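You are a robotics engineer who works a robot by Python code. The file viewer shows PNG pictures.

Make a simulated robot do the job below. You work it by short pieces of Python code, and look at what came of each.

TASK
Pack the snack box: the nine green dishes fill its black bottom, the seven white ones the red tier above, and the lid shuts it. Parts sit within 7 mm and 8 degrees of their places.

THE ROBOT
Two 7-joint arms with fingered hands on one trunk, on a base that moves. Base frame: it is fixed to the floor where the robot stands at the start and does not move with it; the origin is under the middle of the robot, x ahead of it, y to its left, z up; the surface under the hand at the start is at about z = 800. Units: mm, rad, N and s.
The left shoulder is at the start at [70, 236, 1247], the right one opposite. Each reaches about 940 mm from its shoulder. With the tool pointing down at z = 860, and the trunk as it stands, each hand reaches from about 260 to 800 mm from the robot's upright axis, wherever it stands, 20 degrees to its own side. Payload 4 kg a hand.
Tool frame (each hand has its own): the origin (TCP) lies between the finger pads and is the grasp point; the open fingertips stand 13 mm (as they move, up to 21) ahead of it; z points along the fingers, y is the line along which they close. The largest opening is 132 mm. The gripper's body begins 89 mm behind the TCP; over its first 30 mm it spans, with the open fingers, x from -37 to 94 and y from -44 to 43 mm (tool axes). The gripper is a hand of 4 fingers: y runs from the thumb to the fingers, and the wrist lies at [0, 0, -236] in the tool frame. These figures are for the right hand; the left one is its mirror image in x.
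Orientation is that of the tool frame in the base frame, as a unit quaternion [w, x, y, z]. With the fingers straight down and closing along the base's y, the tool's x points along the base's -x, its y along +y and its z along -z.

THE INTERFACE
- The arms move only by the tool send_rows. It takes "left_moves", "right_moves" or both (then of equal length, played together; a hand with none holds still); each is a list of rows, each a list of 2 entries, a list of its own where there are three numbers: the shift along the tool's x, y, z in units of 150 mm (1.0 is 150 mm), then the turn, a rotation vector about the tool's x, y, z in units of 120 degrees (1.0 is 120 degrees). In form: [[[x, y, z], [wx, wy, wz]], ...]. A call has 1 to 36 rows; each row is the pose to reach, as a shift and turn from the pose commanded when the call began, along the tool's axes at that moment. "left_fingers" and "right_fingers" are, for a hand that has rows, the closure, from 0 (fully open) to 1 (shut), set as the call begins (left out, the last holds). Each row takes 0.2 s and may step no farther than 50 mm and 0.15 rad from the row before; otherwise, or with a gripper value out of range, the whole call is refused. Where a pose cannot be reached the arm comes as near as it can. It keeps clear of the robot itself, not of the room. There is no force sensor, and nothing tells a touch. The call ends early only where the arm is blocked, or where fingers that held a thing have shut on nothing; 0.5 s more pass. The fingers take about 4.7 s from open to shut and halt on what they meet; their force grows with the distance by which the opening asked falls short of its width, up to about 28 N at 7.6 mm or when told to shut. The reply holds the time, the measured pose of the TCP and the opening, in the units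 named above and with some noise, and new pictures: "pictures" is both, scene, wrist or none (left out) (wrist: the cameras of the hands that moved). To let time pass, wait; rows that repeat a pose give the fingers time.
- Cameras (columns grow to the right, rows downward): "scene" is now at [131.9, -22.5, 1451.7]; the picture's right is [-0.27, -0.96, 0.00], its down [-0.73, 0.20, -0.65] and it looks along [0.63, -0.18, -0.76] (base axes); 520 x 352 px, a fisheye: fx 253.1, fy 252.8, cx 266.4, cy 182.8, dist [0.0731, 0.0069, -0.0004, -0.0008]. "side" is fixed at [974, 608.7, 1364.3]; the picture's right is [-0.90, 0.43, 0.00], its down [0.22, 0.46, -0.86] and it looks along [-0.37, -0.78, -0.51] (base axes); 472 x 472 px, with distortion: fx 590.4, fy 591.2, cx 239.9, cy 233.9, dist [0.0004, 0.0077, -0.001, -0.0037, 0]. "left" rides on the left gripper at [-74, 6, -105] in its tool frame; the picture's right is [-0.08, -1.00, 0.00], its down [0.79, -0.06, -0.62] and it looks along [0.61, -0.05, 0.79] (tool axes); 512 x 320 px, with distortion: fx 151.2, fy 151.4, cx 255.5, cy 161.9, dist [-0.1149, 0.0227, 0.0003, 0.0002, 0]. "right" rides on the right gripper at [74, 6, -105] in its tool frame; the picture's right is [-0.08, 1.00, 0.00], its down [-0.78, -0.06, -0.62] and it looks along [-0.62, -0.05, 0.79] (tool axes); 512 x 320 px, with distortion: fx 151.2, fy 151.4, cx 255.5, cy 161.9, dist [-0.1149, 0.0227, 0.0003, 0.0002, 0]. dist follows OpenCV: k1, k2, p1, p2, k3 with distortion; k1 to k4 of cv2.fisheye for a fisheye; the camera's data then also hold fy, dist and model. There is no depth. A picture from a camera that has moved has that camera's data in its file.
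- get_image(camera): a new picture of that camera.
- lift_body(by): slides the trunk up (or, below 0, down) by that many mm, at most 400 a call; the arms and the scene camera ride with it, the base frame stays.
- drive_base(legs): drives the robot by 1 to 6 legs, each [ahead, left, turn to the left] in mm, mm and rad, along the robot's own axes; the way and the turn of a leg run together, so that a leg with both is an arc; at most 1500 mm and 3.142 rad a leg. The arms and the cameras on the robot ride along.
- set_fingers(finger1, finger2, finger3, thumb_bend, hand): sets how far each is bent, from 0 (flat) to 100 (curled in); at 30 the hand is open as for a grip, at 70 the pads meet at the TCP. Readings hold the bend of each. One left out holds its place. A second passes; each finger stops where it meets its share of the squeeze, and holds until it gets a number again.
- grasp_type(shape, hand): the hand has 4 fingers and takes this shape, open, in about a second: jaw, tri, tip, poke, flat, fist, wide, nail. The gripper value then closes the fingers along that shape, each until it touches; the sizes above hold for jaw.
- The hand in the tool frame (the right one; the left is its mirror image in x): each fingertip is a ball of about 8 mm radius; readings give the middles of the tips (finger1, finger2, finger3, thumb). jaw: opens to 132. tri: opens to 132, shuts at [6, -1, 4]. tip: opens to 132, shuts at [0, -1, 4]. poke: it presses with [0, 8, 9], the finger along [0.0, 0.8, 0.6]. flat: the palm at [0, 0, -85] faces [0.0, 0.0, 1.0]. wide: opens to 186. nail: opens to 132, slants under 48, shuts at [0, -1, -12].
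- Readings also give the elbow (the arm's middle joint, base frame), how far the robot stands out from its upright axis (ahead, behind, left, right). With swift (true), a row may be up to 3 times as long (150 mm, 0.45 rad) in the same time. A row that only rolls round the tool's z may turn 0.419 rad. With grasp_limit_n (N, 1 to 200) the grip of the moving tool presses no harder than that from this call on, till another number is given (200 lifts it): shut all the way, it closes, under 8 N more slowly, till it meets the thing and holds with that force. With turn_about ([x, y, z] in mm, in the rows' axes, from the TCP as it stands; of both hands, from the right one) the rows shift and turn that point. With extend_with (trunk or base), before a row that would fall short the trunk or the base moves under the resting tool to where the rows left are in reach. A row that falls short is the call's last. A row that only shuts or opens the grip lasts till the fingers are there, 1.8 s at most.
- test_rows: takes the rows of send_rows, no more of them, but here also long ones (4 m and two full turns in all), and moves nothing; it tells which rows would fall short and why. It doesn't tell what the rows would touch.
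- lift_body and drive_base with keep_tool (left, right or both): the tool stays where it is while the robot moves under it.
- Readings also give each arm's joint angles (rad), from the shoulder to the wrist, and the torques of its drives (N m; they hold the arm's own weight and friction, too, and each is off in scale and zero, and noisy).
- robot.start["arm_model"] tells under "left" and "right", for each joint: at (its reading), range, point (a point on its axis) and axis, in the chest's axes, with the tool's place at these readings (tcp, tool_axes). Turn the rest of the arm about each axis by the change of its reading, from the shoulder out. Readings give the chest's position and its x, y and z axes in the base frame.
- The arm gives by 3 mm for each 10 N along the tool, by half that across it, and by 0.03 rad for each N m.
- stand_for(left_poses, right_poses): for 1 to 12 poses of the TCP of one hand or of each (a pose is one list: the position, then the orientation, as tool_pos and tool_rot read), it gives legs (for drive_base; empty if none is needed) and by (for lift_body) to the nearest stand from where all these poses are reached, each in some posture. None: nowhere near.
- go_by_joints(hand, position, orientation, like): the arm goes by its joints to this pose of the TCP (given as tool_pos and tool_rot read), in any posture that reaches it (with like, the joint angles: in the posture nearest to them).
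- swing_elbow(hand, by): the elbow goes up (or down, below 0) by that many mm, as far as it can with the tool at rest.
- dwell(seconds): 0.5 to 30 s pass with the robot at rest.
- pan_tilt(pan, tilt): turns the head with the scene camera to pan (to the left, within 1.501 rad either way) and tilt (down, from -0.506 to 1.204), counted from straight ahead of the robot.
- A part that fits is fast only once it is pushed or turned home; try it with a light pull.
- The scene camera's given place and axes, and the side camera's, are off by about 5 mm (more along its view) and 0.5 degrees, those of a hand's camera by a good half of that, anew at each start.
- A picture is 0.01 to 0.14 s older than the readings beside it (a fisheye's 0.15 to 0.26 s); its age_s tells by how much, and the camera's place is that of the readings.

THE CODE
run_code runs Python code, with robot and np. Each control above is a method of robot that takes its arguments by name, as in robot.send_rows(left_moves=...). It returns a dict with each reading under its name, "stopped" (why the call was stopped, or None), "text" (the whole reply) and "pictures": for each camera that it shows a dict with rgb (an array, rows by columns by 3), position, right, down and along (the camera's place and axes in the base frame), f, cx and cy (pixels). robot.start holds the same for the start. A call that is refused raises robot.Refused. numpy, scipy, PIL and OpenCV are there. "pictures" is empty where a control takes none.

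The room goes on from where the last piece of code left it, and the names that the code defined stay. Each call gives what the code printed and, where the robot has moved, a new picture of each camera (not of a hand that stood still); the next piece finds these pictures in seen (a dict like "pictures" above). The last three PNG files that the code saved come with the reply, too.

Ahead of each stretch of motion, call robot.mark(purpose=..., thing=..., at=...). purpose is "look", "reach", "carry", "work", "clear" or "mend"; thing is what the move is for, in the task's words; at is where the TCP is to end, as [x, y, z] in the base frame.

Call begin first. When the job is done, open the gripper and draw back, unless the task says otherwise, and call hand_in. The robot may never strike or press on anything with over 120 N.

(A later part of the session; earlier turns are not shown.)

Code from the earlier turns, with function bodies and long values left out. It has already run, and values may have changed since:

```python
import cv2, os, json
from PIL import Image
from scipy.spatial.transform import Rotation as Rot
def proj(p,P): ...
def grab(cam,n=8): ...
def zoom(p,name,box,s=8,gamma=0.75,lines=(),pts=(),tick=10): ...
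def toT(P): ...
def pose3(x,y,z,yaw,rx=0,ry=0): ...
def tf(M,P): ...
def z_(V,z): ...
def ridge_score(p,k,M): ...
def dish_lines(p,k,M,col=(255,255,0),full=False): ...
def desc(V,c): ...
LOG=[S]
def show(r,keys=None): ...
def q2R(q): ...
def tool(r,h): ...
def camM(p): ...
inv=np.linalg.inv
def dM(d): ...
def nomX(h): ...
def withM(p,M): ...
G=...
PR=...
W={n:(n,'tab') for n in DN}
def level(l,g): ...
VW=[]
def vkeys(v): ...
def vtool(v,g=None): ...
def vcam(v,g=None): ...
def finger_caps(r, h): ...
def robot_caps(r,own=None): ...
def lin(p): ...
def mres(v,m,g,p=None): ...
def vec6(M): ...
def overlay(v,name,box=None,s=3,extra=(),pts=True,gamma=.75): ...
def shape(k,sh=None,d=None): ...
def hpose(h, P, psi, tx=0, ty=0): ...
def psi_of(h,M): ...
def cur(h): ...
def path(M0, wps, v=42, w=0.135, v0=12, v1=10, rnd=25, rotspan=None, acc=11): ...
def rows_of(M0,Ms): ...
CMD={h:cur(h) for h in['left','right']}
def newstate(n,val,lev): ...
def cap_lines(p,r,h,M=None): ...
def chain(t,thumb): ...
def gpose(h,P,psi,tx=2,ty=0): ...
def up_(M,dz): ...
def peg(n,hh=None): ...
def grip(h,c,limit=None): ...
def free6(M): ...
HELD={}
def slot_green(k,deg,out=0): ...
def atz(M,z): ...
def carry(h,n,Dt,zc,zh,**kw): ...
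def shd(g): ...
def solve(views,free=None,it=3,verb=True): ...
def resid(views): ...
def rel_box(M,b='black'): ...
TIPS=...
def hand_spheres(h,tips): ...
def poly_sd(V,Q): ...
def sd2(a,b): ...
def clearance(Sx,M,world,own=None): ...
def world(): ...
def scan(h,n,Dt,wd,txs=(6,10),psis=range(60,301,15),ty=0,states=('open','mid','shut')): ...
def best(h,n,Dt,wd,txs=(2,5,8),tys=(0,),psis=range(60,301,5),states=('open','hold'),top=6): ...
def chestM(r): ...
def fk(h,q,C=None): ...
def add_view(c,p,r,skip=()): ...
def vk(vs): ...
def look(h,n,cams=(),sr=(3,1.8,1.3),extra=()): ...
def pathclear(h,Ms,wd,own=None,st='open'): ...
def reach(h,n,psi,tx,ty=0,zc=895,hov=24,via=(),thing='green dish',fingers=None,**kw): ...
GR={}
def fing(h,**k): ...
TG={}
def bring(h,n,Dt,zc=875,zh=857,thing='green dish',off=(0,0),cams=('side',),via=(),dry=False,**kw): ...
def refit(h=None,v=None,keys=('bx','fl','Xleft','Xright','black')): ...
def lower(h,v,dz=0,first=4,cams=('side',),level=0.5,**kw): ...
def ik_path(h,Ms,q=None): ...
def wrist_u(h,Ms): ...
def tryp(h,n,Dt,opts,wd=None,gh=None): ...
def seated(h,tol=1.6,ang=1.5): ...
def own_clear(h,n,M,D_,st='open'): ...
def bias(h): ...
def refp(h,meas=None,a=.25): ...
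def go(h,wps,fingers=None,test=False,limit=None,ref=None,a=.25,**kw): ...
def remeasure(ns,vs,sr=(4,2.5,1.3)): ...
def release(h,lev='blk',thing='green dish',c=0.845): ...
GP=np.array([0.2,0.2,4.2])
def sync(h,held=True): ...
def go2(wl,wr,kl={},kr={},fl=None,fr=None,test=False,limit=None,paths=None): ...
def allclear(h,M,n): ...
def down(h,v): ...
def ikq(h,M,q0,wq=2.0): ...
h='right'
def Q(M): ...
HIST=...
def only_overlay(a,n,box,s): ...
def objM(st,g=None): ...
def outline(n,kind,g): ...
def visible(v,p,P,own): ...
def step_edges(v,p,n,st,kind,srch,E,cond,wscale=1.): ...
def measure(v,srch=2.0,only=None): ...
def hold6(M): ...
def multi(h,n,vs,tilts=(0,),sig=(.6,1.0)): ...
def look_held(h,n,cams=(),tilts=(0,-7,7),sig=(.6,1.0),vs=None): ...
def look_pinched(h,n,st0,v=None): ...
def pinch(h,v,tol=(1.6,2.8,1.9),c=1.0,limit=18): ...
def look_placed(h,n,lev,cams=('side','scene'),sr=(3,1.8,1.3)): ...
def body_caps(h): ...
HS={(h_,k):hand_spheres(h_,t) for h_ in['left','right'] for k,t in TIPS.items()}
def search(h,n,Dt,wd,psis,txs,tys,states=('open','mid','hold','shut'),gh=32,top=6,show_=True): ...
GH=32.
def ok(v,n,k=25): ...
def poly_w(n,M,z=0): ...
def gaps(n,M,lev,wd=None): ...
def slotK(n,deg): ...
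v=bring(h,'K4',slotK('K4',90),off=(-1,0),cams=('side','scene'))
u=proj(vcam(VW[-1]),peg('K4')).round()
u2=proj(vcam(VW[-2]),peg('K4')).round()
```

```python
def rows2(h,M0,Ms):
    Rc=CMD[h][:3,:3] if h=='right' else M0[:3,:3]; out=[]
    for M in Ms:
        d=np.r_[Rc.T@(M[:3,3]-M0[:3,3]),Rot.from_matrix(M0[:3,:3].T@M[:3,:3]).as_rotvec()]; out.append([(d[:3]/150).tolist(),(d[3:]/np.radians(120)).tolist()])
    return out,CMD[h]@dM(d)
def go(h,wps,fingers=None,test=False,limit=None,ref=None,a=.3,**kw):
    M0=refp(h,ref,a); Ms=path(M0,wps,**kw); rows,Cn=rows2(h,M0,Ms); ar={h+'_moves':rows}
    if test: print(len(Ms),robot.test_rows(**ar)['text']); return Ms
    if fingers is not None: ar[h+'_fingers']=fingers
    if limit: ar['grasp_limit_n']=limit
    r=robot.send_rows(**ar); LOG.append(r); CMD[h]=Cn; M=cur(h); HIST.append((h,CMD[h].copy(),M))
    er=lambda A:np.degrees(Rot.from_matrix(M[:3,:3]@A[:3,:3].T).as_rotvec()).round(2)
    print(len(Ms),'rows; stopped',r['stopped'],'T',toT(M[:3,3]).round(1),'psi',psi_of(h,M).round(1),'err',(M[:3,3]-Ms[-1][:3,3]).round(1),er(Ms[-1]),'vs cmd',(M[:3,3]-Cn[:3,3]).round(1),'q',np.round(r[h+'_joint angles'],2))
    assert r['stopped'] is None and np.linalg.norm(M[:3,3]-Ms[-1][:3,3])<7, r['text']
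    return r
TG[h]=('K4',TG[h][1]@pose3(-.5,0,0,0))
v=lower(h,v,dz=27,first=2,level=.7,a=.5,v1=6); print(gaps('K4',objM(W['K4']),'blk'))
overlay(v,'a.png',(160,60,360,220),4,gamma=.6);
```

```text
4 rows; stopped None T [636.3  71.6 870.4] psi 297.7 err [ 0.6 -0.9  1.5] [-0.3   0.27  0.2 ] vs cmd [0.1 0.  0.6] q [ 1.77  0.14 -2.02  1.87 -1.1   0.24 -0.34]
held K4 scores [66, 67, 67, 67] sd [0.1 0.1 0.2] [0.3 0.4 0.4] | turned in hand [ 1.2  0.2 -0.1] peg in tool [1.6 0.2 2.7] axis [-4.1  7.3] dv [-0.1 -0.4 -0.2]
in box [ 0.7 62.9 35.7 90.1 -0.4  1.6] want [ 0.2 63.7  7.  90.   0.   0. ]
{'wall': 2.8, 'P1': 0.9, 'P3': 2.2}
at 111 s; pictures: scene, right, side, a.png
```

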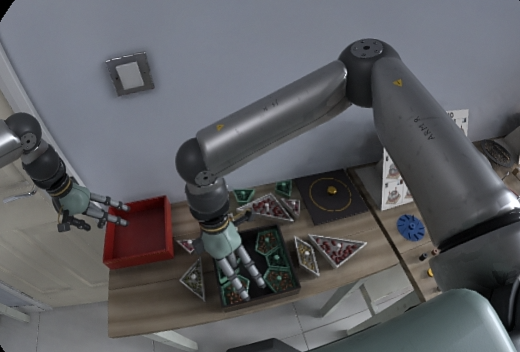

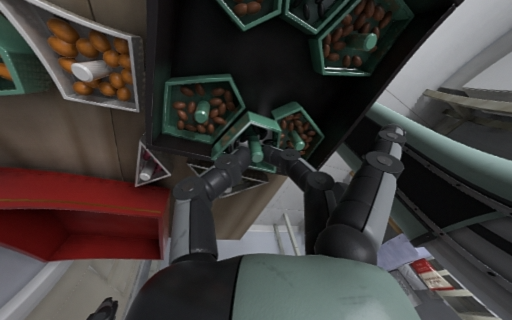

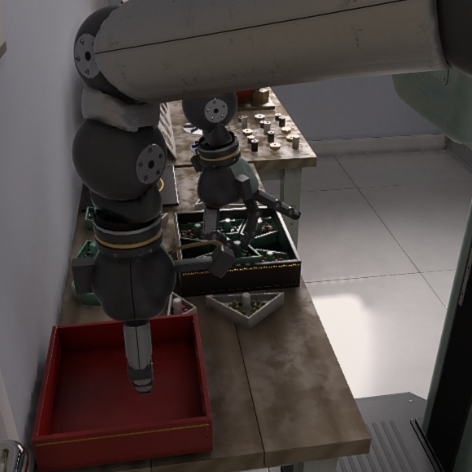

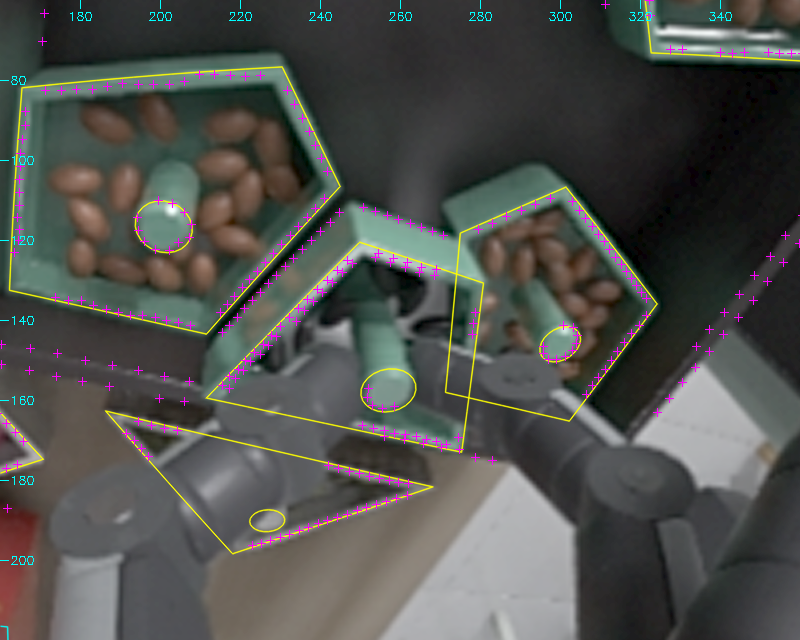

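```python
TG[h]=('K4',TG[h][1]@pose3(.4,0,0,0))
v=lower(h,v,dz=0,first=2,level=.4,a=.6); print(gaps('K4',objM(W['K4']),'blk'))
overlay(v,'a.png',(160,60,360,220),4,gamma=.6)
seated(h); v=release(h); print(gaps('K4',objM(W['K4']),'blk')); overlay(v,'b.png',(160,60,360,220),4,gamma=.6);
```

```text
6 rows; stopped None T [635.5  74.2 841.9] psi 297.7 err [0.3 1.4 0. ] [ 0.05 -0.01  0.07] vs cmd [0.5 1.5 0.5] q [ 1.71  0.12 -2.05  1.84 -1.07  0.18 -0.36]
held K4 scores [47, 48, 46, 47] sd [0.1 0.2 0.4] [0.5 0.5 0.7] | turned in hand [-1.   0.9  0.1] peg in tool [1.6 0.4 2.7] axis [-5.3  7.8] dv [ 0.8 -0.5  0.5]
in box [ 1.  64.4  6.4 90.2 -1.  -0.1] want [ 0.2 64.1  7.  90.   0.   0. ]
{'wall': 1.0, 'P1': 1.8, 'P3': 3.0}
off [ 0.4 -0.8 -0.6] [ 0.2 -0.1  1. ]
grip None 114.0 22.0 [[22.4, 99.5, -10.3], [-0.7, 16.7, 4.3], [-22.9, 100.0, -9.6], [-0.4, -19.2, 2.6]] [635.1  73.7 840.9]
placed K4 [ 1.1 64.4  7.  90.   0.   0. ] [0.135 0.138 0.01 ] dv [ 0.501 -0.661  0.504  0.001 -0.     0.001]
{'wall': 1.5, 'P1': 1.5, 'P3': 3.1}
at 114 s; pictures: scene, right, side, a.png, b.png
```

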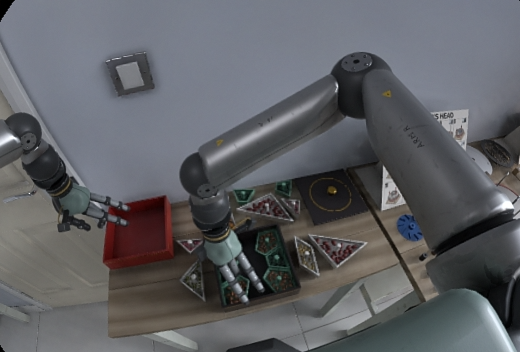

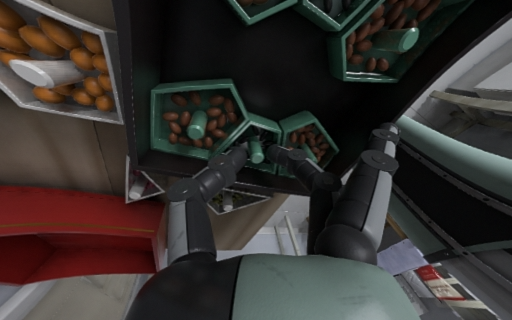

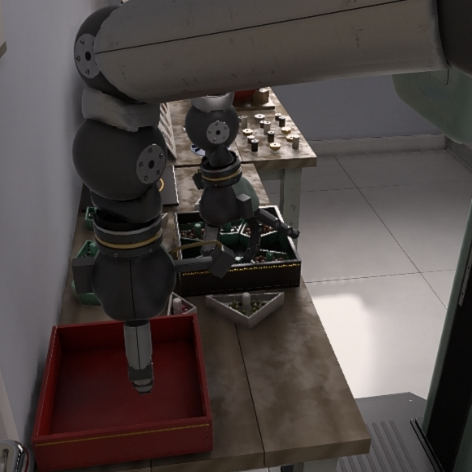

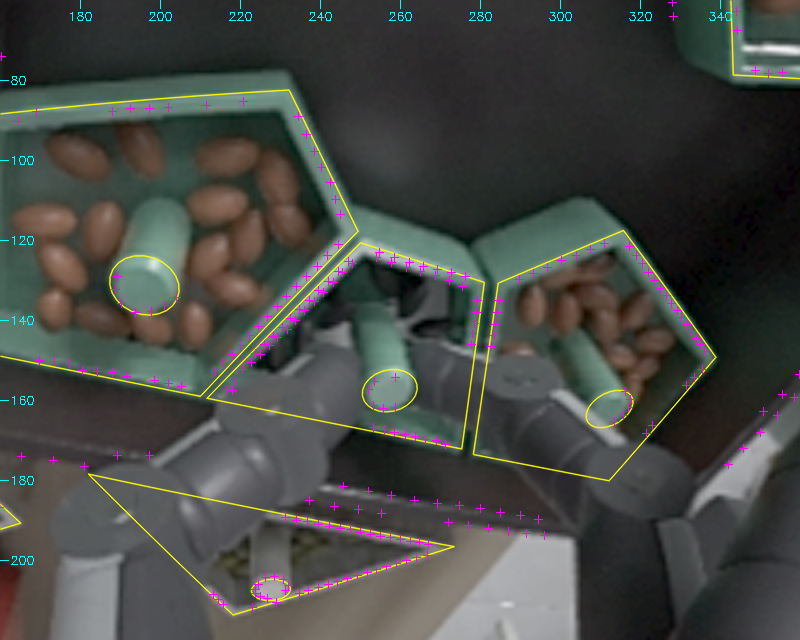

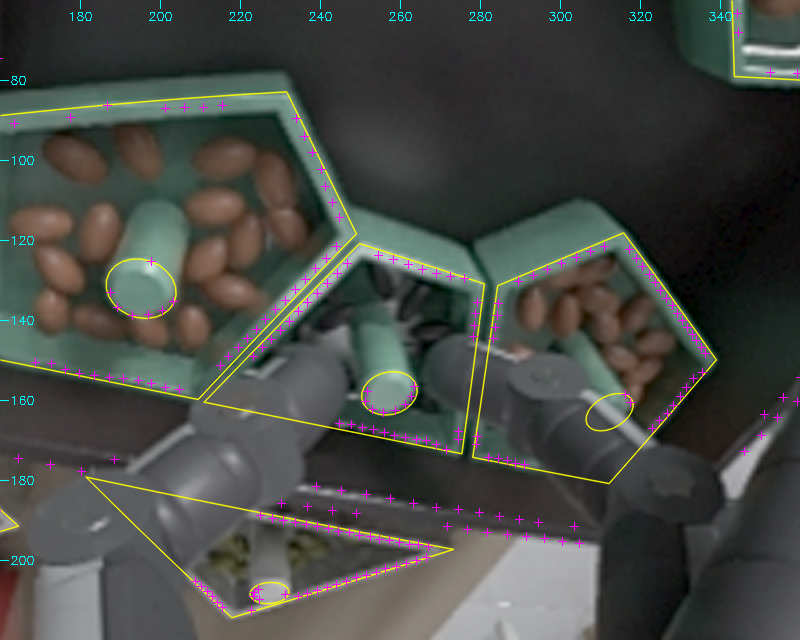

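```python
Mg=gpose(h,peg('K2'),194,9,12); print(wrist_u(h,path(cur(h),[atz(cur(h),885),atz(Mg,885),Mg])))
v=reach(h,'K2',194,9,12,zc=885,hov=22); overlay(v,'a.png',(100,20,400,240),3,gamma=.6); ok(v,'K2')
print(toT(fk(h,LOG[-1]['right_joint angles'])[1][4:]).round())
zoom(grab('scene',2),'b.png',(180,60,380,260),4);
```

```text
(array([ 832.,  -68., 1091.]), array([ 1.54,  0.44, -1.89,  1.42, -0.98, -0.  ,  0.76]))
path (4.6, 'K4:11') every row is in reach
19 rows; stopped None T [872.2 -22.4 857.7] psi 193.8 err [ 0.9 -2.1 -0.5] [ 0.1  -0.08 -0.21] vs cmd [ 1.  -1.5 -0.6] q [ 1.56  0.46 -1.85  1.45 -1.02 -0.01  0.77]
look K2 pts 53 moved [-0.2 -0.5] -0.4 peg in tool [ 5.6 -1.5 23.9] dv [ 0.317 -0.126  1.087  0.    -0.    -0.007]
[[ 817.  -85. 1163.]
 [ 829.  -69. 1087.]
 [ 839.  -58. 1034.]]
at 118 s; pictures: scene, right, side, a.png, b.png
```

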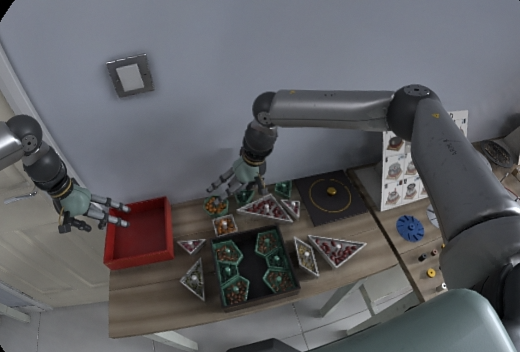

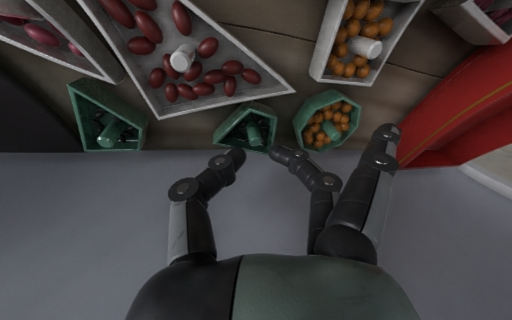

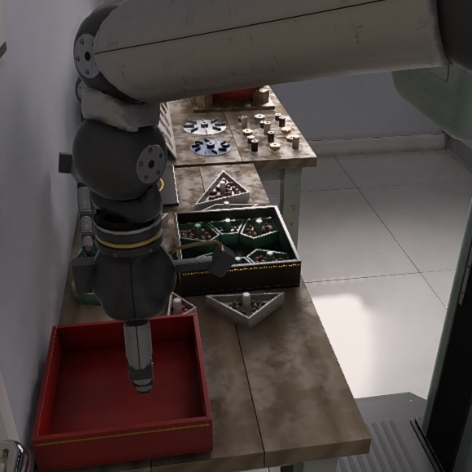

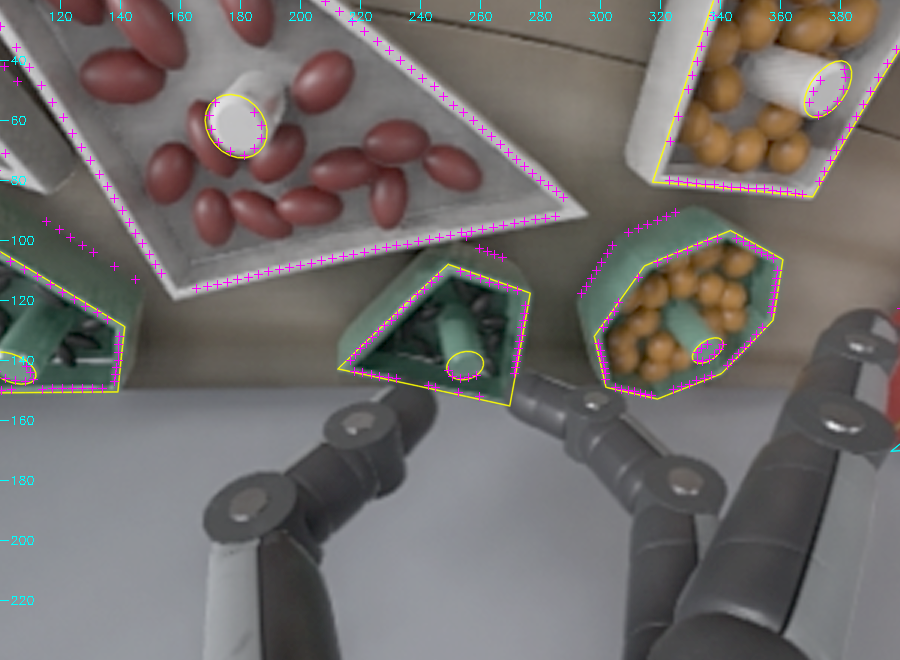

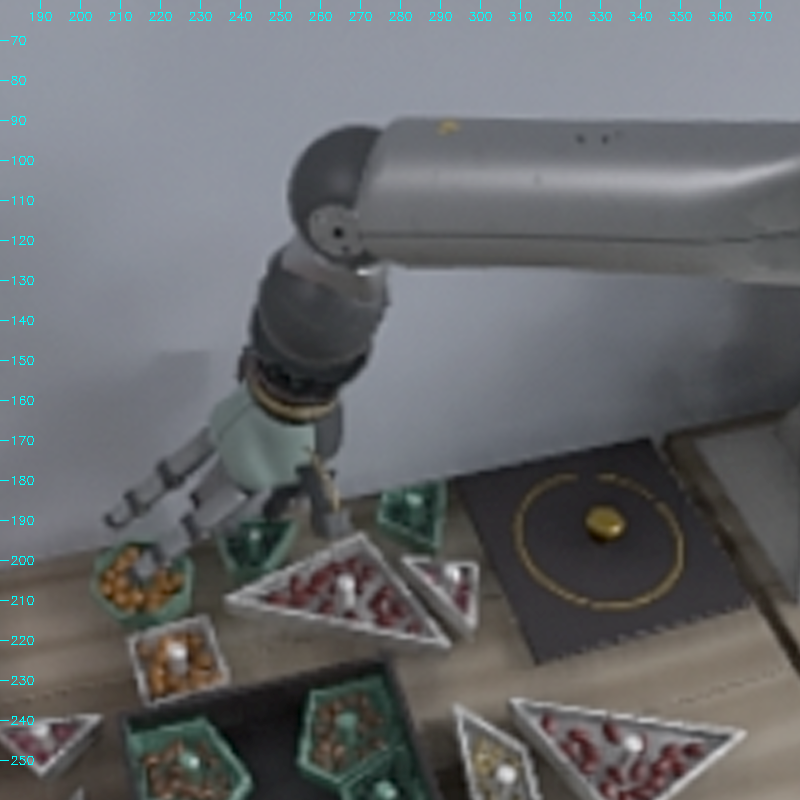

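```python
v=down(h,v); v=pinch(h,v,tol=(1.6,2.8,1.5))
r=fing(h,finger1=0,finger3=0); v=look_pinched(h,'K2',W['K2'])
TIPS['flat']=[[23,103,-13],[0,12,5],[-23,103,-13],[0,-12.5,3]]
for h_ in('left','right'): HS[h_,'flat']=hand_spheres(h_,TIPS['flat'])
v=bring(h,'K2',slotK('K2',0),off=(-1,0),cams=('side','scene')); print(gaps('K2',objM(W['K2']),'blk'))
overlay(v,'a.png',(100,20,400,240),3.5,gamma=.6);
```

```text
clear [(8.7, 'wall:15'), (8.7, 'wall:15'), (8.6, 'O:8')] own rim (np.float64(2.1), 11)
4 rows; stopped None T [870.7 -22.  837.4] psi 193.8 err [-0.2 -0.8  1.5] [ 0.1  -0.08 -0.21] vs cmd [ 0.1 -1.2  1. ] q [ 1.52  0.45 -1.86  1.43 -1.   -0.03  0.76]
look K2 pts 36 moved [-0.6 -0.5] -0.2 peg in tool [0.1 0.3 4.9] dv [ 0.763 -0.084  0.388  0.    -0.    -0.002]
grip None 121.0 8.5 [[23.6, 92.1, -4.0], [-0.1, 11.3, 4.9], [-23.0, 92.3, -3.6], [-0.4, -13.4, 2.1]] [870.7 -22.1 837.2]
pinched K2 slid [ 0.8 -1.3] 0.0 peg in tool [-0.9 -0.8  3.8] fit 35 0.5
fing None 121.9 101.5 [4.0, 69.0, 4.0, 66.0] [[22.4, 99.0, -8.9], [-0.1, 11.3, 4.9], [-23.6, 99.2, -9.5], [-0.2, -13.7, 2.8]]
pinched K2 slid [-0.4 -0.1] 0.3 peg in tool [-0.5 -1.1  3.8] fit 37 0.8
slot gaps {'wall': 1.8, 'P2': 3.0, 'P1': 2.9}
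path (8.7, 'wall:15') (7.4, 'wall:0') every row is in reach at place (5.1, 'P1:5')
11 rows; stopped None T [698.3   8.1 891.6] psi 209.9 err [ 1.5  0.3 -1.1] [-0.1  -0.04 -0.13] vs cmd [ 1.6 -0.2 -0.7] q [ 1.61  0.61 -1.81  2.09 -1.12 -0.16  0.93]
held K2 scores [62, 66, 65, 62] sd [0.2 0.2 0.2] [0.4 0.7 0.4] | turned in hand [-0.5  0.6  1.2] peg in tool [-0.3 -1.9  3.9] axis [-12.6   9.2] dv [ 1.5 -0.4 -0.1]
in box [63.3 -1.  55.3  1.2 -0.6  0.6] want [64.2  0.4  7.   0.   0.   0. ]
{'wall': 1.7, 'P2': 1.3, 'P1': 3.4}
at 125 s; pictures: scene, right, side, a.png
```

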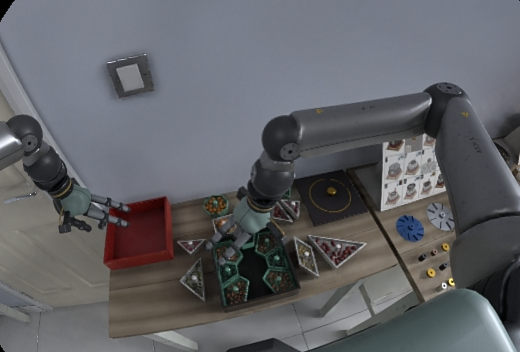

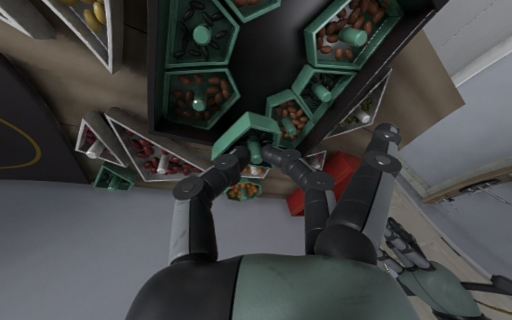

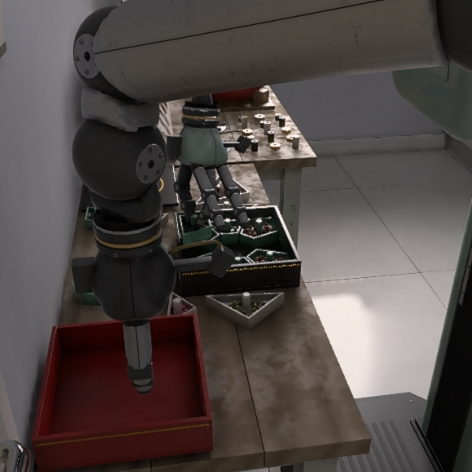

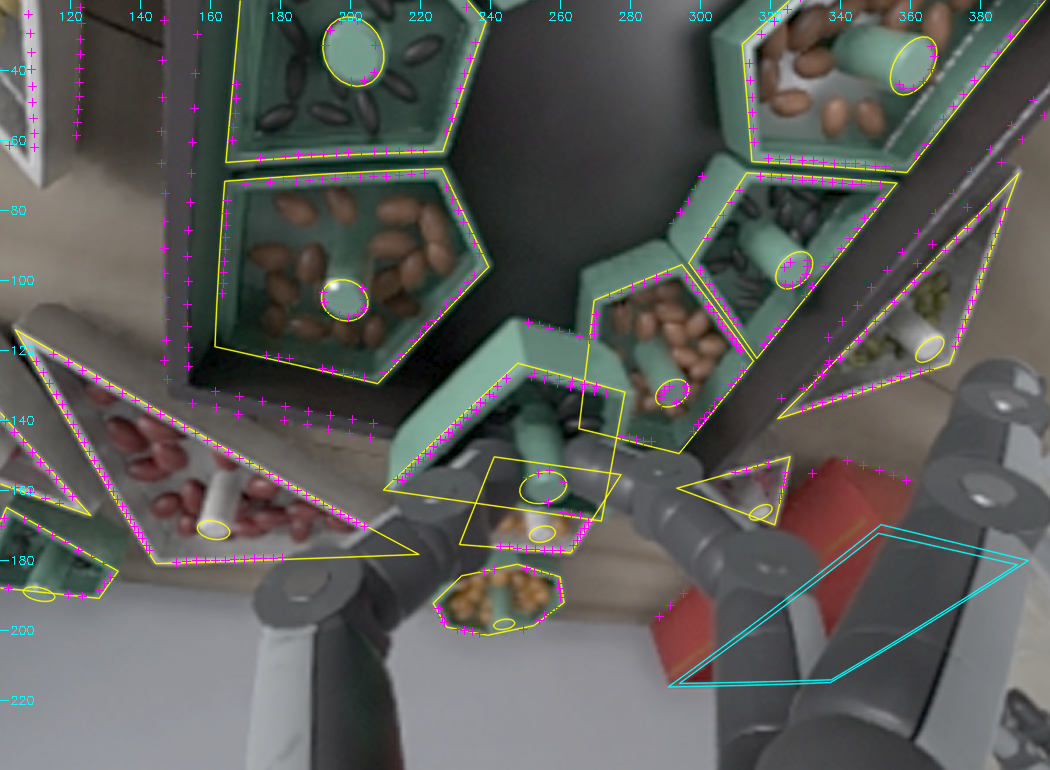

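```python
print(LOG[-1]['right_fingertips'])
TG[h]=('K2',TG[h][1]@pose3(-.2,0,0,0))
v=lower(h,v,dz=0,first=2,level=.5,a=.5); print(gaps('K2',objM(W['K2']),'blk'))
overlay(v,'a.png',(160,60,360,220),4,gamma=.6)
seated(h); v=release(h); print(gaps('K2',objM(W['K2']),'blk'))
```

```text
[[23.2, 100.0, -10.1], [-0.1, 11.3, 4.9], [-23.4, 99.4, -11.1], [-0.2, -13.7, 2.8]]
8 rows; stopped None T [697.    7.8 843.1] psi 209.0 err [-0.8 -0.2  0. ] [-0.13  0.21  0.1 ] vs cmd [-0.5 -0.8 -0.4] q [ 1.52  0.59 -1.87  2.04 -1.03 -0.26  0.88]
held K2 scores [41, 43, 31, 42] sd [0.3 0.2 0.3] [0.5 0.6 0.4] | turned in hand [-1.  -0.4 -0.1] peg in tool [-1.  -0.4  3.7] axis [-12.7  10.3] dv [ 0.7  0.2 -0.8]
in box [62.5  0.5  8.2  0.1 -1.4 -0.1] want [64.   0.4  7.   0.   0.   0. ]
{'wall': 3.4, 'P2': 2.5, 'P1': 1.7}
off [-1.5  0.1  1.2] [ 0.1 -1.4 -0.1]
grip None 127.9 20.4 [[23.3, 98.5, -8.6], [0.2, 18.1, 4.9], [-23.7, 98.5, -8.8], [-0.4, -19.7, 3.1]] [697.    7.7 843.5]
placed K2 [62.4  1.2  7.   0.2  0.   0. ] [0.132 0.15  0.009] dv [ 0.448  0.068 -0.339 -0.001  0.002 -0.004]
{'wall': 3.4, 'P2': 3.2, 'P1': 1.6}
at 128 s; pictures: scene, right, side, a.png
```

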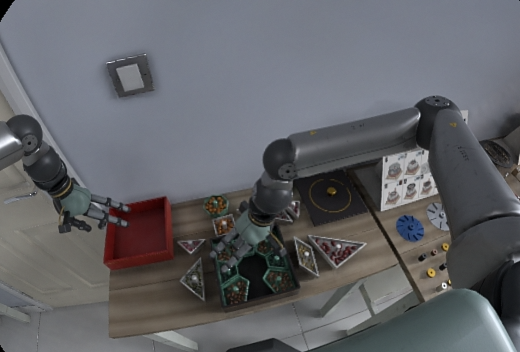

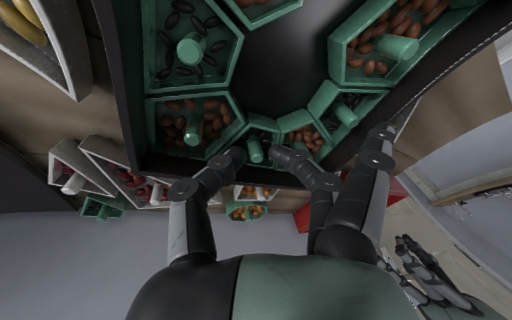

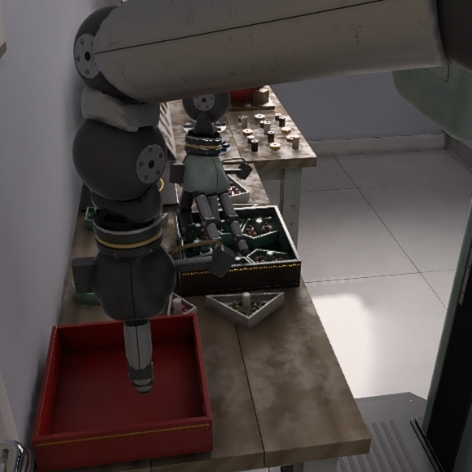

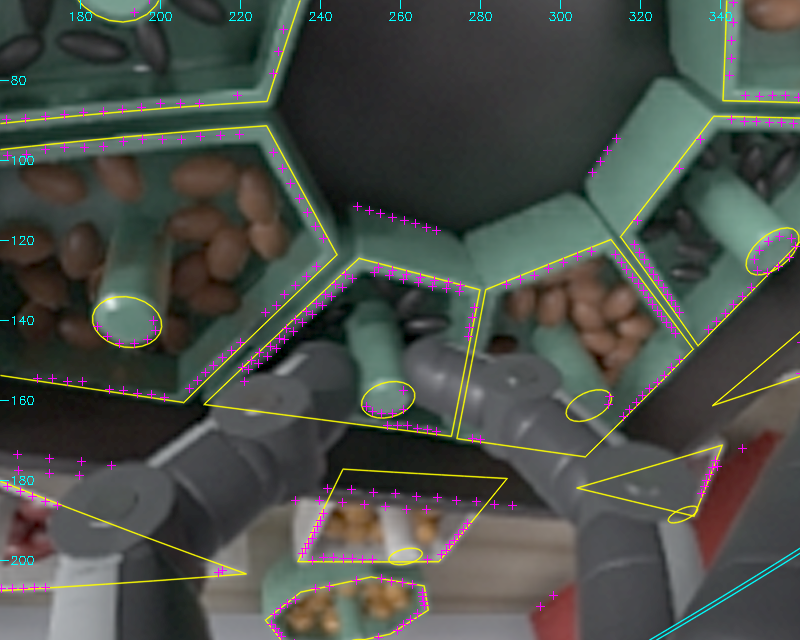

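```python
def test_seq(h,Ms):
    print(robot.test_rows(**{h+'_moves':rows_of(cur(h),Ms)})['text'].split('\n')[0])
Dt=slotK('K3',180); wd=world()
for o in [(223,6,7),(224,6,8),(222,6,6)]:
    Mg=gpose(h,peg('K3'),*o); Mp=Dt@inv(wd['K3'])@Mg
    print(o,allclear(h,Mg,'K3'),[clearance(HS[h,k],Mp,wd,'K3') for k in('open','flat','mid')],own_clear(h,'K3',Mg,wd['K3']))
    seq=[atz(cur(h),885),atz(Mg,885),Mg,up_(Mg,70),atz(Mp,903),atz(Mp,892),Mp]; test_seq(h,seq); print(wrist_u(h,path(cur(h),seq[:3])),ik_path(h,path(cur(h),seq[:5]))[-1].round(2))
```

```text
slot gaps {'wall': 1.8, 'P3': 3.2, 'P4': 3.2}
(223, 6, 7) [(3.1, 'wall:9'), (3.9, 'wall:15'), (3.9, 'wall:15')] [(3.0, 'black:10'), (5.3, 'black:10'), (-3.0, 'black:2')] (np.float64(1.3), 11)
every row is in reach
(array([ 867., -190., 1079.]), array([ 1.6 ,  0.56, -2.  ,  1.26, -1.06,  0.25,  0.  ])) [ 1.63  0.33 -1.79  2.44 -1.43 -0.27  2.52]
(224, 6, 8) [(3.0, 'wall:9'), (4.4, 'wall:9'), (4.4, 'wall:9')] [(3.1, 'black:10'), (5.3, 'black:10'), (-3.4, 'black:2')] (np.float64(1.1), 11)
every row is in reach
(array([ 865., -193., 1079.]), array([ 1.6 ,  0.57, -2.  ,  1.27, -1.04,  0.25, -0.01])) [ 1.64  0.32 -1.8   2.44 -1.44 -0.29  2.52]
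(222, 6, 6) [(3.1, 'wall:15'), (3.1, 'wall:15'), (3.1, 'wall:15')] [(2.8, 'black:10'), (5.2, 'black:10'), (-2.5, 'black:2')] (np.float64(1.5), 11)
every row is in reach
(array([ 870., -187., 1080.]), array([ 1.6 ,  0.54, -2.  ,  1.24, -1.07,  0.26,  0.02])) [ 1.62  0.35 -1.78  2.43 -1.43 -0.26  2.51]
at 128 s; pictures: scene, side
```

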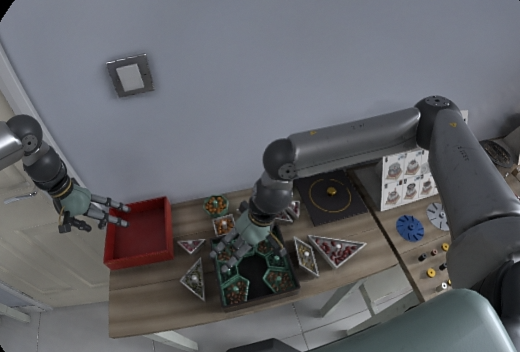

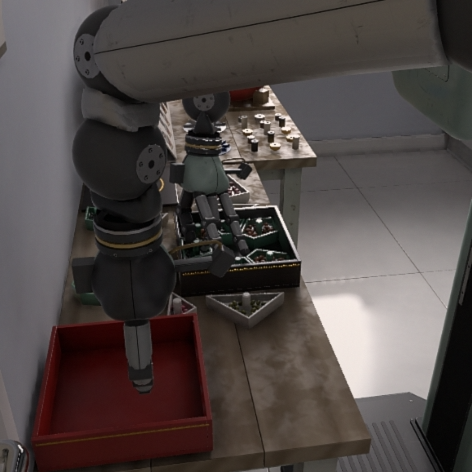

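```python
v=reach(h,'K3',223,6.5,8,zc=885,hov=22); overlay(v,'a.png',(100,20,400,240),3,gamma=.6); ok(v,'K3')
print(toT(fk(h,LOG[-1]['right_joint angles'])[1][4:]).round(),LOG[-1]['right_joint torques'],LOG[-1]['right_fingertips'])
```

```text
path (3.2, 'wall:9') every row is in reach
12 rows; stopped None T [ 872.1 -151.3  857.6] psi 223.2 err [ 1.   1.  -0.7] [-0.21 -0.05  0.2 ] vs cmd [ 1.   0.6 -0.7] q [ 1.63  0.6  -1.96  1.32 -1.09  0.24  0.02]
look K3 pts 68 moved [ 0.2 -0.2] 1.0 peg in tool [ 4.3 -2.8 24.6] dv [ 0.125 -0.059  0.343  0.001  0.     0.002]
[[ 846. -192. 1170.]
 [ 861. -193. 1093.]
 [ 862. -183. 1039.]] [22.48, 0.89, 9.14, -0.64, 0.22, 0.15, -0.04] [[23.1, 102.4, -11.9], [0.2, 18.1, 4.9], [-23.3, 103.4, -12.4], [-0.4, -19.7, 3.1]]
at 131 s; pictures: scene, right, side, a.png
```

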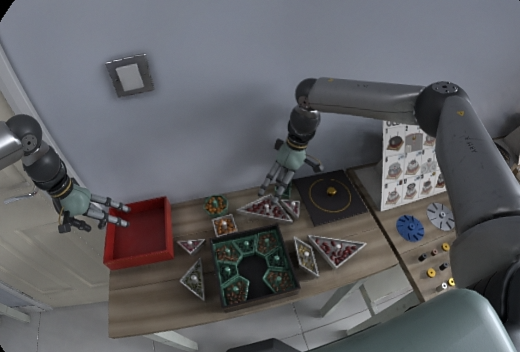

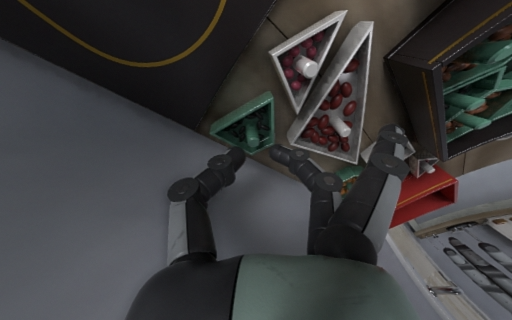

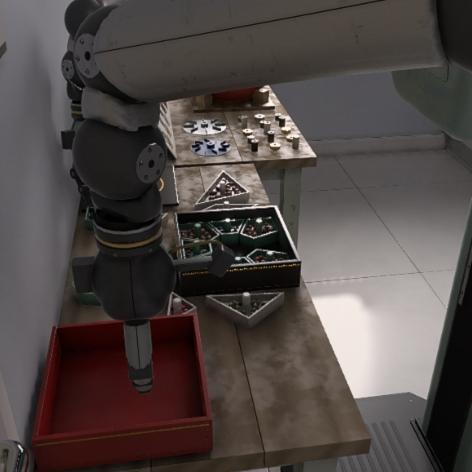

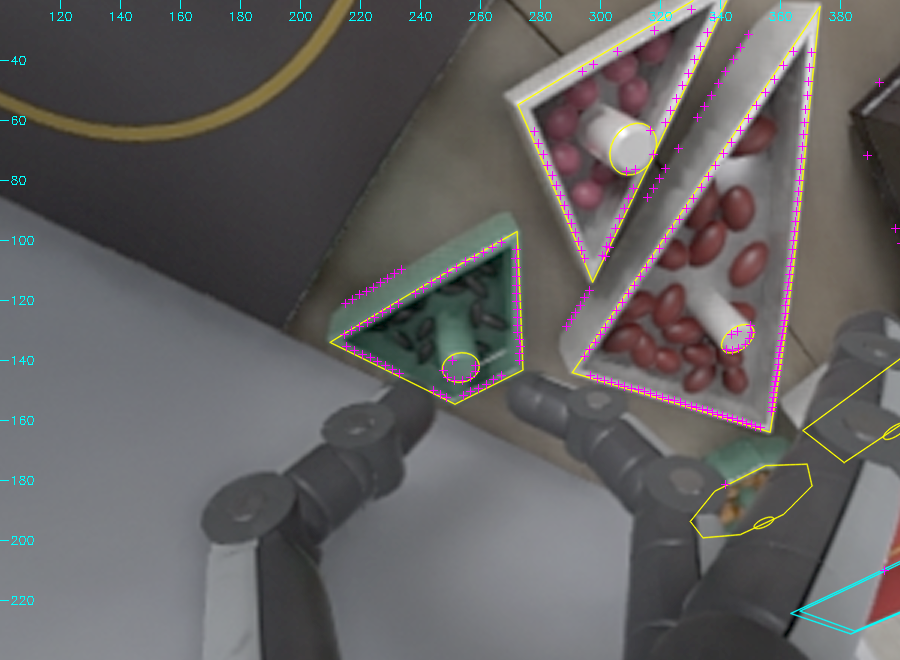

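```python
v=down(h,v); v=pinch(h,v,tol=(1.6,2.8,1.5))
r=fing(h,finger1=0,finger3=0); v=look_pinched(h,'K3',W['K3'])
v=bring(h,'K3',slotK('K3',180),off=(-1,0),zc=870,cams=('side','scene')); print(gaps('K3',objM(W['K3']),'blk'),LOG[-1]['right_fingertips'])
def now_clear(h,M,n,op=5):
    t=np.array(LOG[-1][h+'_fingertips'],float); a=clearance(hand_spheres(h,t),M,world(),n); t[1,1]+=op+1; t[3,1]-=op; return a,clearance(hand_spheres(h,t),M,world(),n)
print(now_clear(h,TG[h][1]@inv(HELD[h]),'K3'))
overlay(v,'a.png',(100,20,400,240),3.5,gamma=.6);
```

```text
clear [(3.1, 'wall:9'), (4.2, 'wall:15'), (4.2, 'wall:15')] own rim (np.float64(1.3), 11)
4 rows; stopped None T [ 871.5 -152.6  836.7] psi 223.2 err [-0.   0.3  0.7] [-0.21 -0.05  0.2 ] vs cmd [0.5 0.3 0.4] q [ 1.59  0.59 -1.97  1.29 -1.06  0.23  0.  ]
look K3 pts 43 moved [-0.1 -0.3] 0.6 peg in tool [ 0.5 -0.1  5. ] dv [ 0.021 -0.242 -0.443 -0.001  0.001  0.003]
grip None 133.8 6.6 [[23.4, 91.4, -3.5], [-0.5, 10.9, 5.3], [-23.3, 90.2, -2.5], [-0.5, -12.2, 2.5]] [ 871.6 -152.6  836.5]
Traceback (most recent call last):
  File "code79", line 2, in <module>
    v=down(h,v); v=pinch(h,v,tol=(1.6,2.8,1.5))
                   ~~~~~^^^^^^^^^^^^^^^^^^^^^^^
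  File "code65", line 91, in pinch
    r=grip(h,c,limit); assert 7<r[h+'_grip_width']<12
                              ^^^^^^^^^^^^^^^^^^^^^^^
AssertionError
at 134 s; pictures: scene, right, side
```

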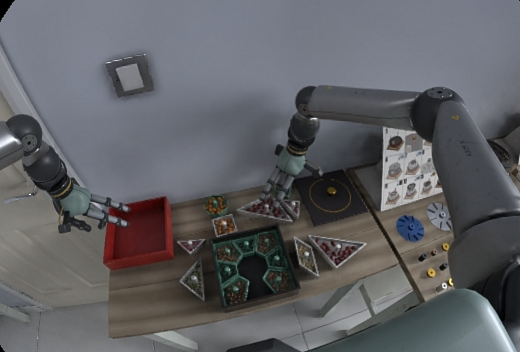

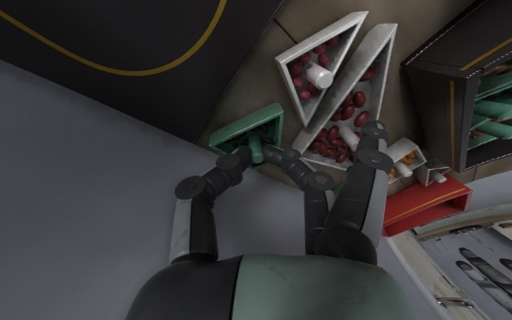

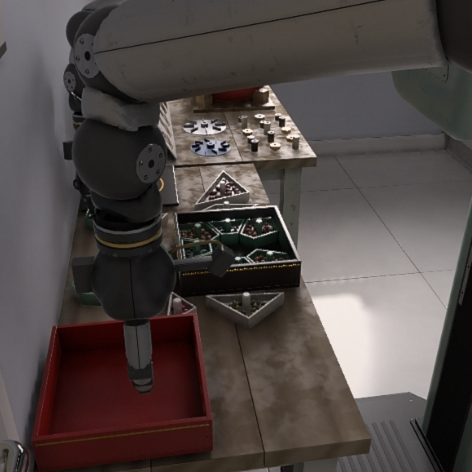

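```python
def pinch(h,v,tol=(1.6,2.8,1.9),c=1.0,limit=16):
    n=GR[h][0]; e=tf(inv(vtool(v)),peg(n))-GP
    assert (np.abs(e)<[3,4,3.5]).all(), e
    if not (np.abs(e)<tol).all():
        go(h,[vtool(v)@dM(np.r_[e*.55,0,0,0])],ref=vtool(v),a=1); v=look(h,n); e=tf(inv(vtool(v)),peg(n))-GP; assert (np.abs(e)<tol).all(), e
    r=grip(h,c,limit); t=r[h+'_fingertips']; assert 21.5<t[1][1]-t[3][1]<27
    return look_pinched(h,n,W[n])
v=look_pinched(h,'K3',W['K3']); Image.fromarray(np.hstack([only_overlay(v,'K3',(195,95,305,190),6),zoom(v['p'],None,(195,95,305,190),6,gamma=.6)])).save('a.png')
```

```text
pinched K3 slid [-1.2  1. ] -1.2 peg in tool [0.8 1.7 4.6] fit 33 0.92
at 134 s; pictures: a.png
```

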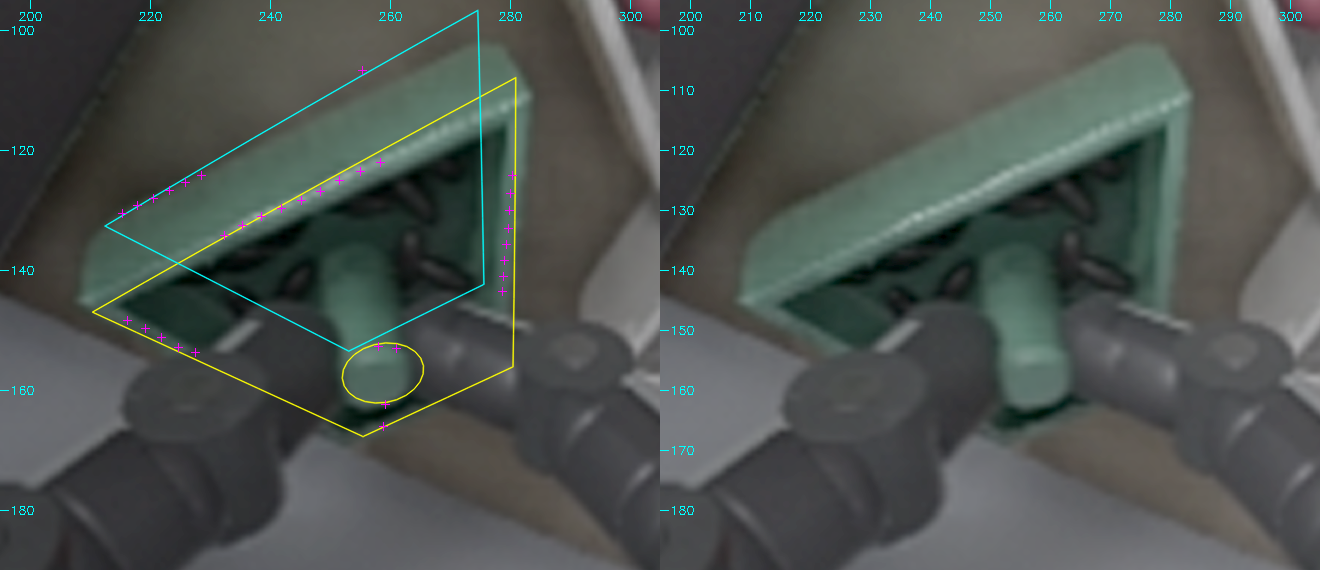

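```python
def look_pinched(h,n,st0,v=None):
    k=newstate(n,G[st0[0]].copy(),st0[1]); g0=G[k].copy()
    v=v or add_view(h,grab(h,3),LOG[-1]); v['W'][n]=W[n]; v['ms']=[]
    for s_ in (3,1.5): measure(v,s_,only=[m for m in W if m!=n]); solve([v],free=vk([v]),it=3,verb=False)
    out=[]
    for i,a in enumerate((0,-5,5)):
        G[k]=g0+[0,0,np.radians(a)]; PR[k]=(G[k].copy(),np.array([1.5,1.5,.03 if i else .02]))
        for s_ in (3,2,1.3): measure(v,s_,only=[n]); solve([v],free=[k],it=3,verb=False)
        out.append((sum((np.exp(-(mres(v,m,G)/m['w']/1.5)**2/2)*m['w']).sum() for m in v['ms'] if m['n']==n)*(1.1 if i==0 else 1),G[k].copy(),PR[k]))
    _,G[k],PR[k]=max(out,key=lambda o:o[0]); measure(v,1.3); solve([v],free=[k]+vk([v]),it=3,verb=False)
    HELD[h]=inv(vtool(v))@objM(W[n]); d=G[k]-g0; r_=np.concatenate([mres(v,m,G) for m in v['ms'] if m['n']==n])
    print('pinched',n,'slid',d[:2].round(1),np.degrees(d[2]).round(1),'peg in tool',tf(HELD[h],[0,0,GH]).round(1),'fit',len(r_),np.median(np.abs(r_)).round(2),[round(o[0]) for o in out]); return v
r=fing(h,finger1=0,finger3=0); v=look_pinched(h,'K3',W['K3']); a=only_overlay(v,'K3',(195,95,305,190),6)
v=look_held(h,'K3',vs=[v]); print(free6(objM(W['K3'])))
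Image.fromarray(np.hstack([a,only_overlay(v,'K3',(195,95,305,190),6)])).save('a.png')
```

```text
fing None 134.8 104.1 [0.0, 69.0, 0.0, 68.0] [[22.5, 102.9, -13.2], [-0.5, 10.9, 5.3], [-22.7, 103.2, -13.1], [-0.5, -12.2, 2.5]]
pinched K3 slid [ 0.5 -1. ] -4.4 peg in tool [0.8 0.7 4.4] fit 37 0.32 [25, 31, 20]
held K3 scores [37, 47, 46, 46] sd [0.3 0.3 0.5] [0.8 1.  1.1] | turned in hand [ 0.6  3.1 -0.2] peg in tool [-0.6  0.6  4.5] axis [-4.7  5.8] dv [ 0.5 -0.4 -0. ]
[ 790.83  -398.963  800.337   -2.347    0.032   -0.046]
at 135 s; pictures: scene, right, side, a.png
```

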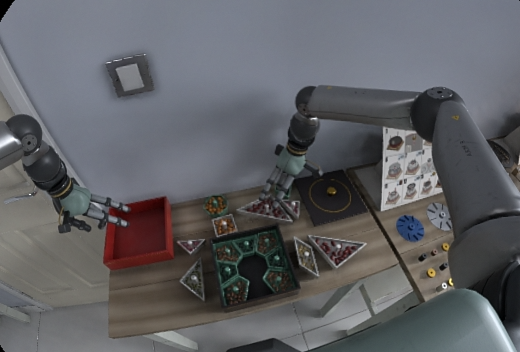

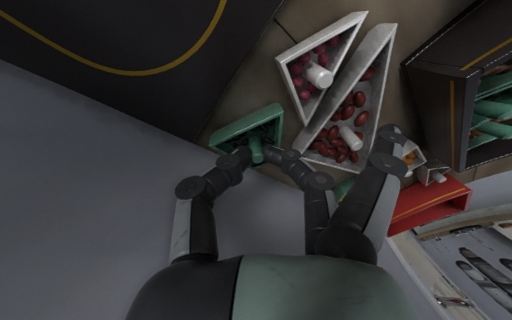

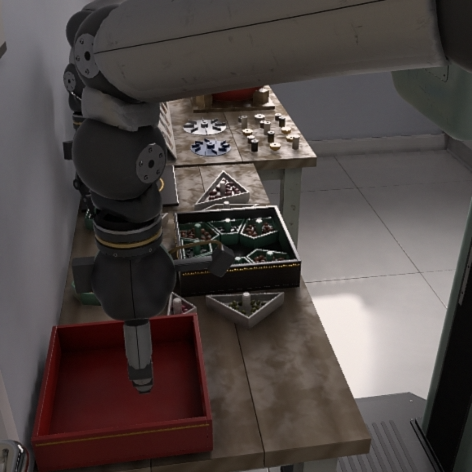

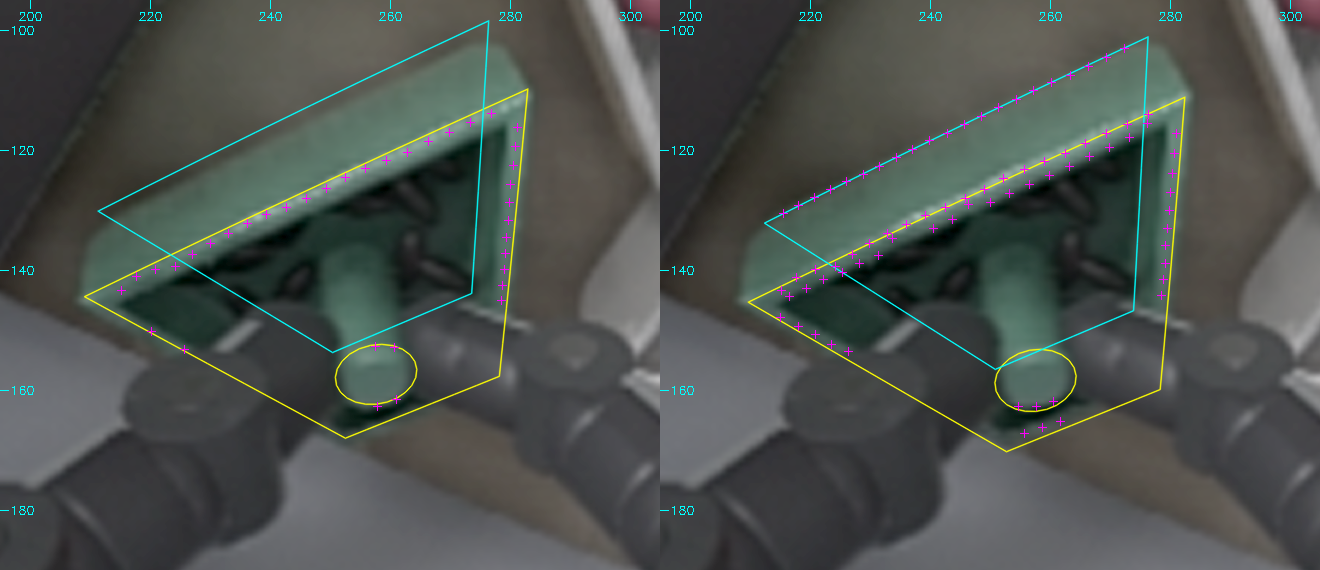

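```python
pg=tf(HELD[h],[0,0,31]); Hn=HELD[h]@dM(np.r_[0,0,0,-np.radians([.3,1.5,0])]); Hn[:3,3]+=pg+[.6,0,0]-tf(Hn,[0,0,31]); HELD[h]=Hn
v=bring(h,'K3',slotK('K3',180),off=(-1,0),zc=870,cams=('side','scene')); print(gaps('K3',objM(W['K3']),'blk'),LOG[-1]['right_fingertips'])
def now_clear(h,M,n,op=5):
    t=np.array(LOG[-1][h+'_fingertips'],float); a=clearance(hand_spheres(h,t),M,world(),n); t[1,1]+=op+1; t[3,1]-=op; return a,clearance(hand_spheres(h,t),M,world(),n)
print(now_clear(h,TG[h][1]@inv(HELD[h]),'K3'))
def trio(v,n,name='b.png',w=55):
    o=[]
    for a in VW[v['i']:v['i']+3]:
        u=proj(vcam(a),peg(n,18)).round(); k=w if a is v else int(w*.6); o.append(cv2.resize(only_overlay(a,n,(u[0]-k,u[1]-k,u[0]+k,u[1]+k),270/k),(540,540)))
    Image.fromarray(np.hstack(o)).save(name)
overlay(v,'a.png',(100,20,400,240),3,gamma=.6); trio(v,'K3')
```

```text
slot gaps {'wall': 1.8, 'P3': 3.2, 'P4': 3.2}
path (4.3, 'wall:15') (7.5, 'black:0') every row is in reach at place (4.6, 'P4:11')
16 rows; stopped None T [571.5   8.  894. ] psi 160.1 err [0.4 0.3 0.7] [ 0.11  0.11 -0.22] vs cmd [0.8 0.3 0.7] q [ 1.77  0.3  -1.96  2.43 -1.22 -0.27  2.43]
held K3 scores [61, 63, 63, 63] sd [0.1 0.2 0.2] [0.3 0.5 0.4] | turned in hand [-0.9  0.3  0.5] peg in tool [-0.6  0.4  3.6] axis [-6.2  5.1] dv [ 0.4 -0.7  1.2]
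in box [-63.    1.2  57.2 180.4   0.9  -0.1] want [-64.2   1.2   7.  180.    0.    0. ]
{'wall': 2.7, 'P3': 2.8, 'P4': 2.2} [[22.5, 102.9, -13.2], [-0.5, 10.9, 5.3], [-22.7, 103.2, -13.1], [-0.5, -12.2, 2.5]]
((6.8, 'black:10'), (5.4, 'black:10'))
at 138 s; pictures: scene, right, side, a.png, b.png
```

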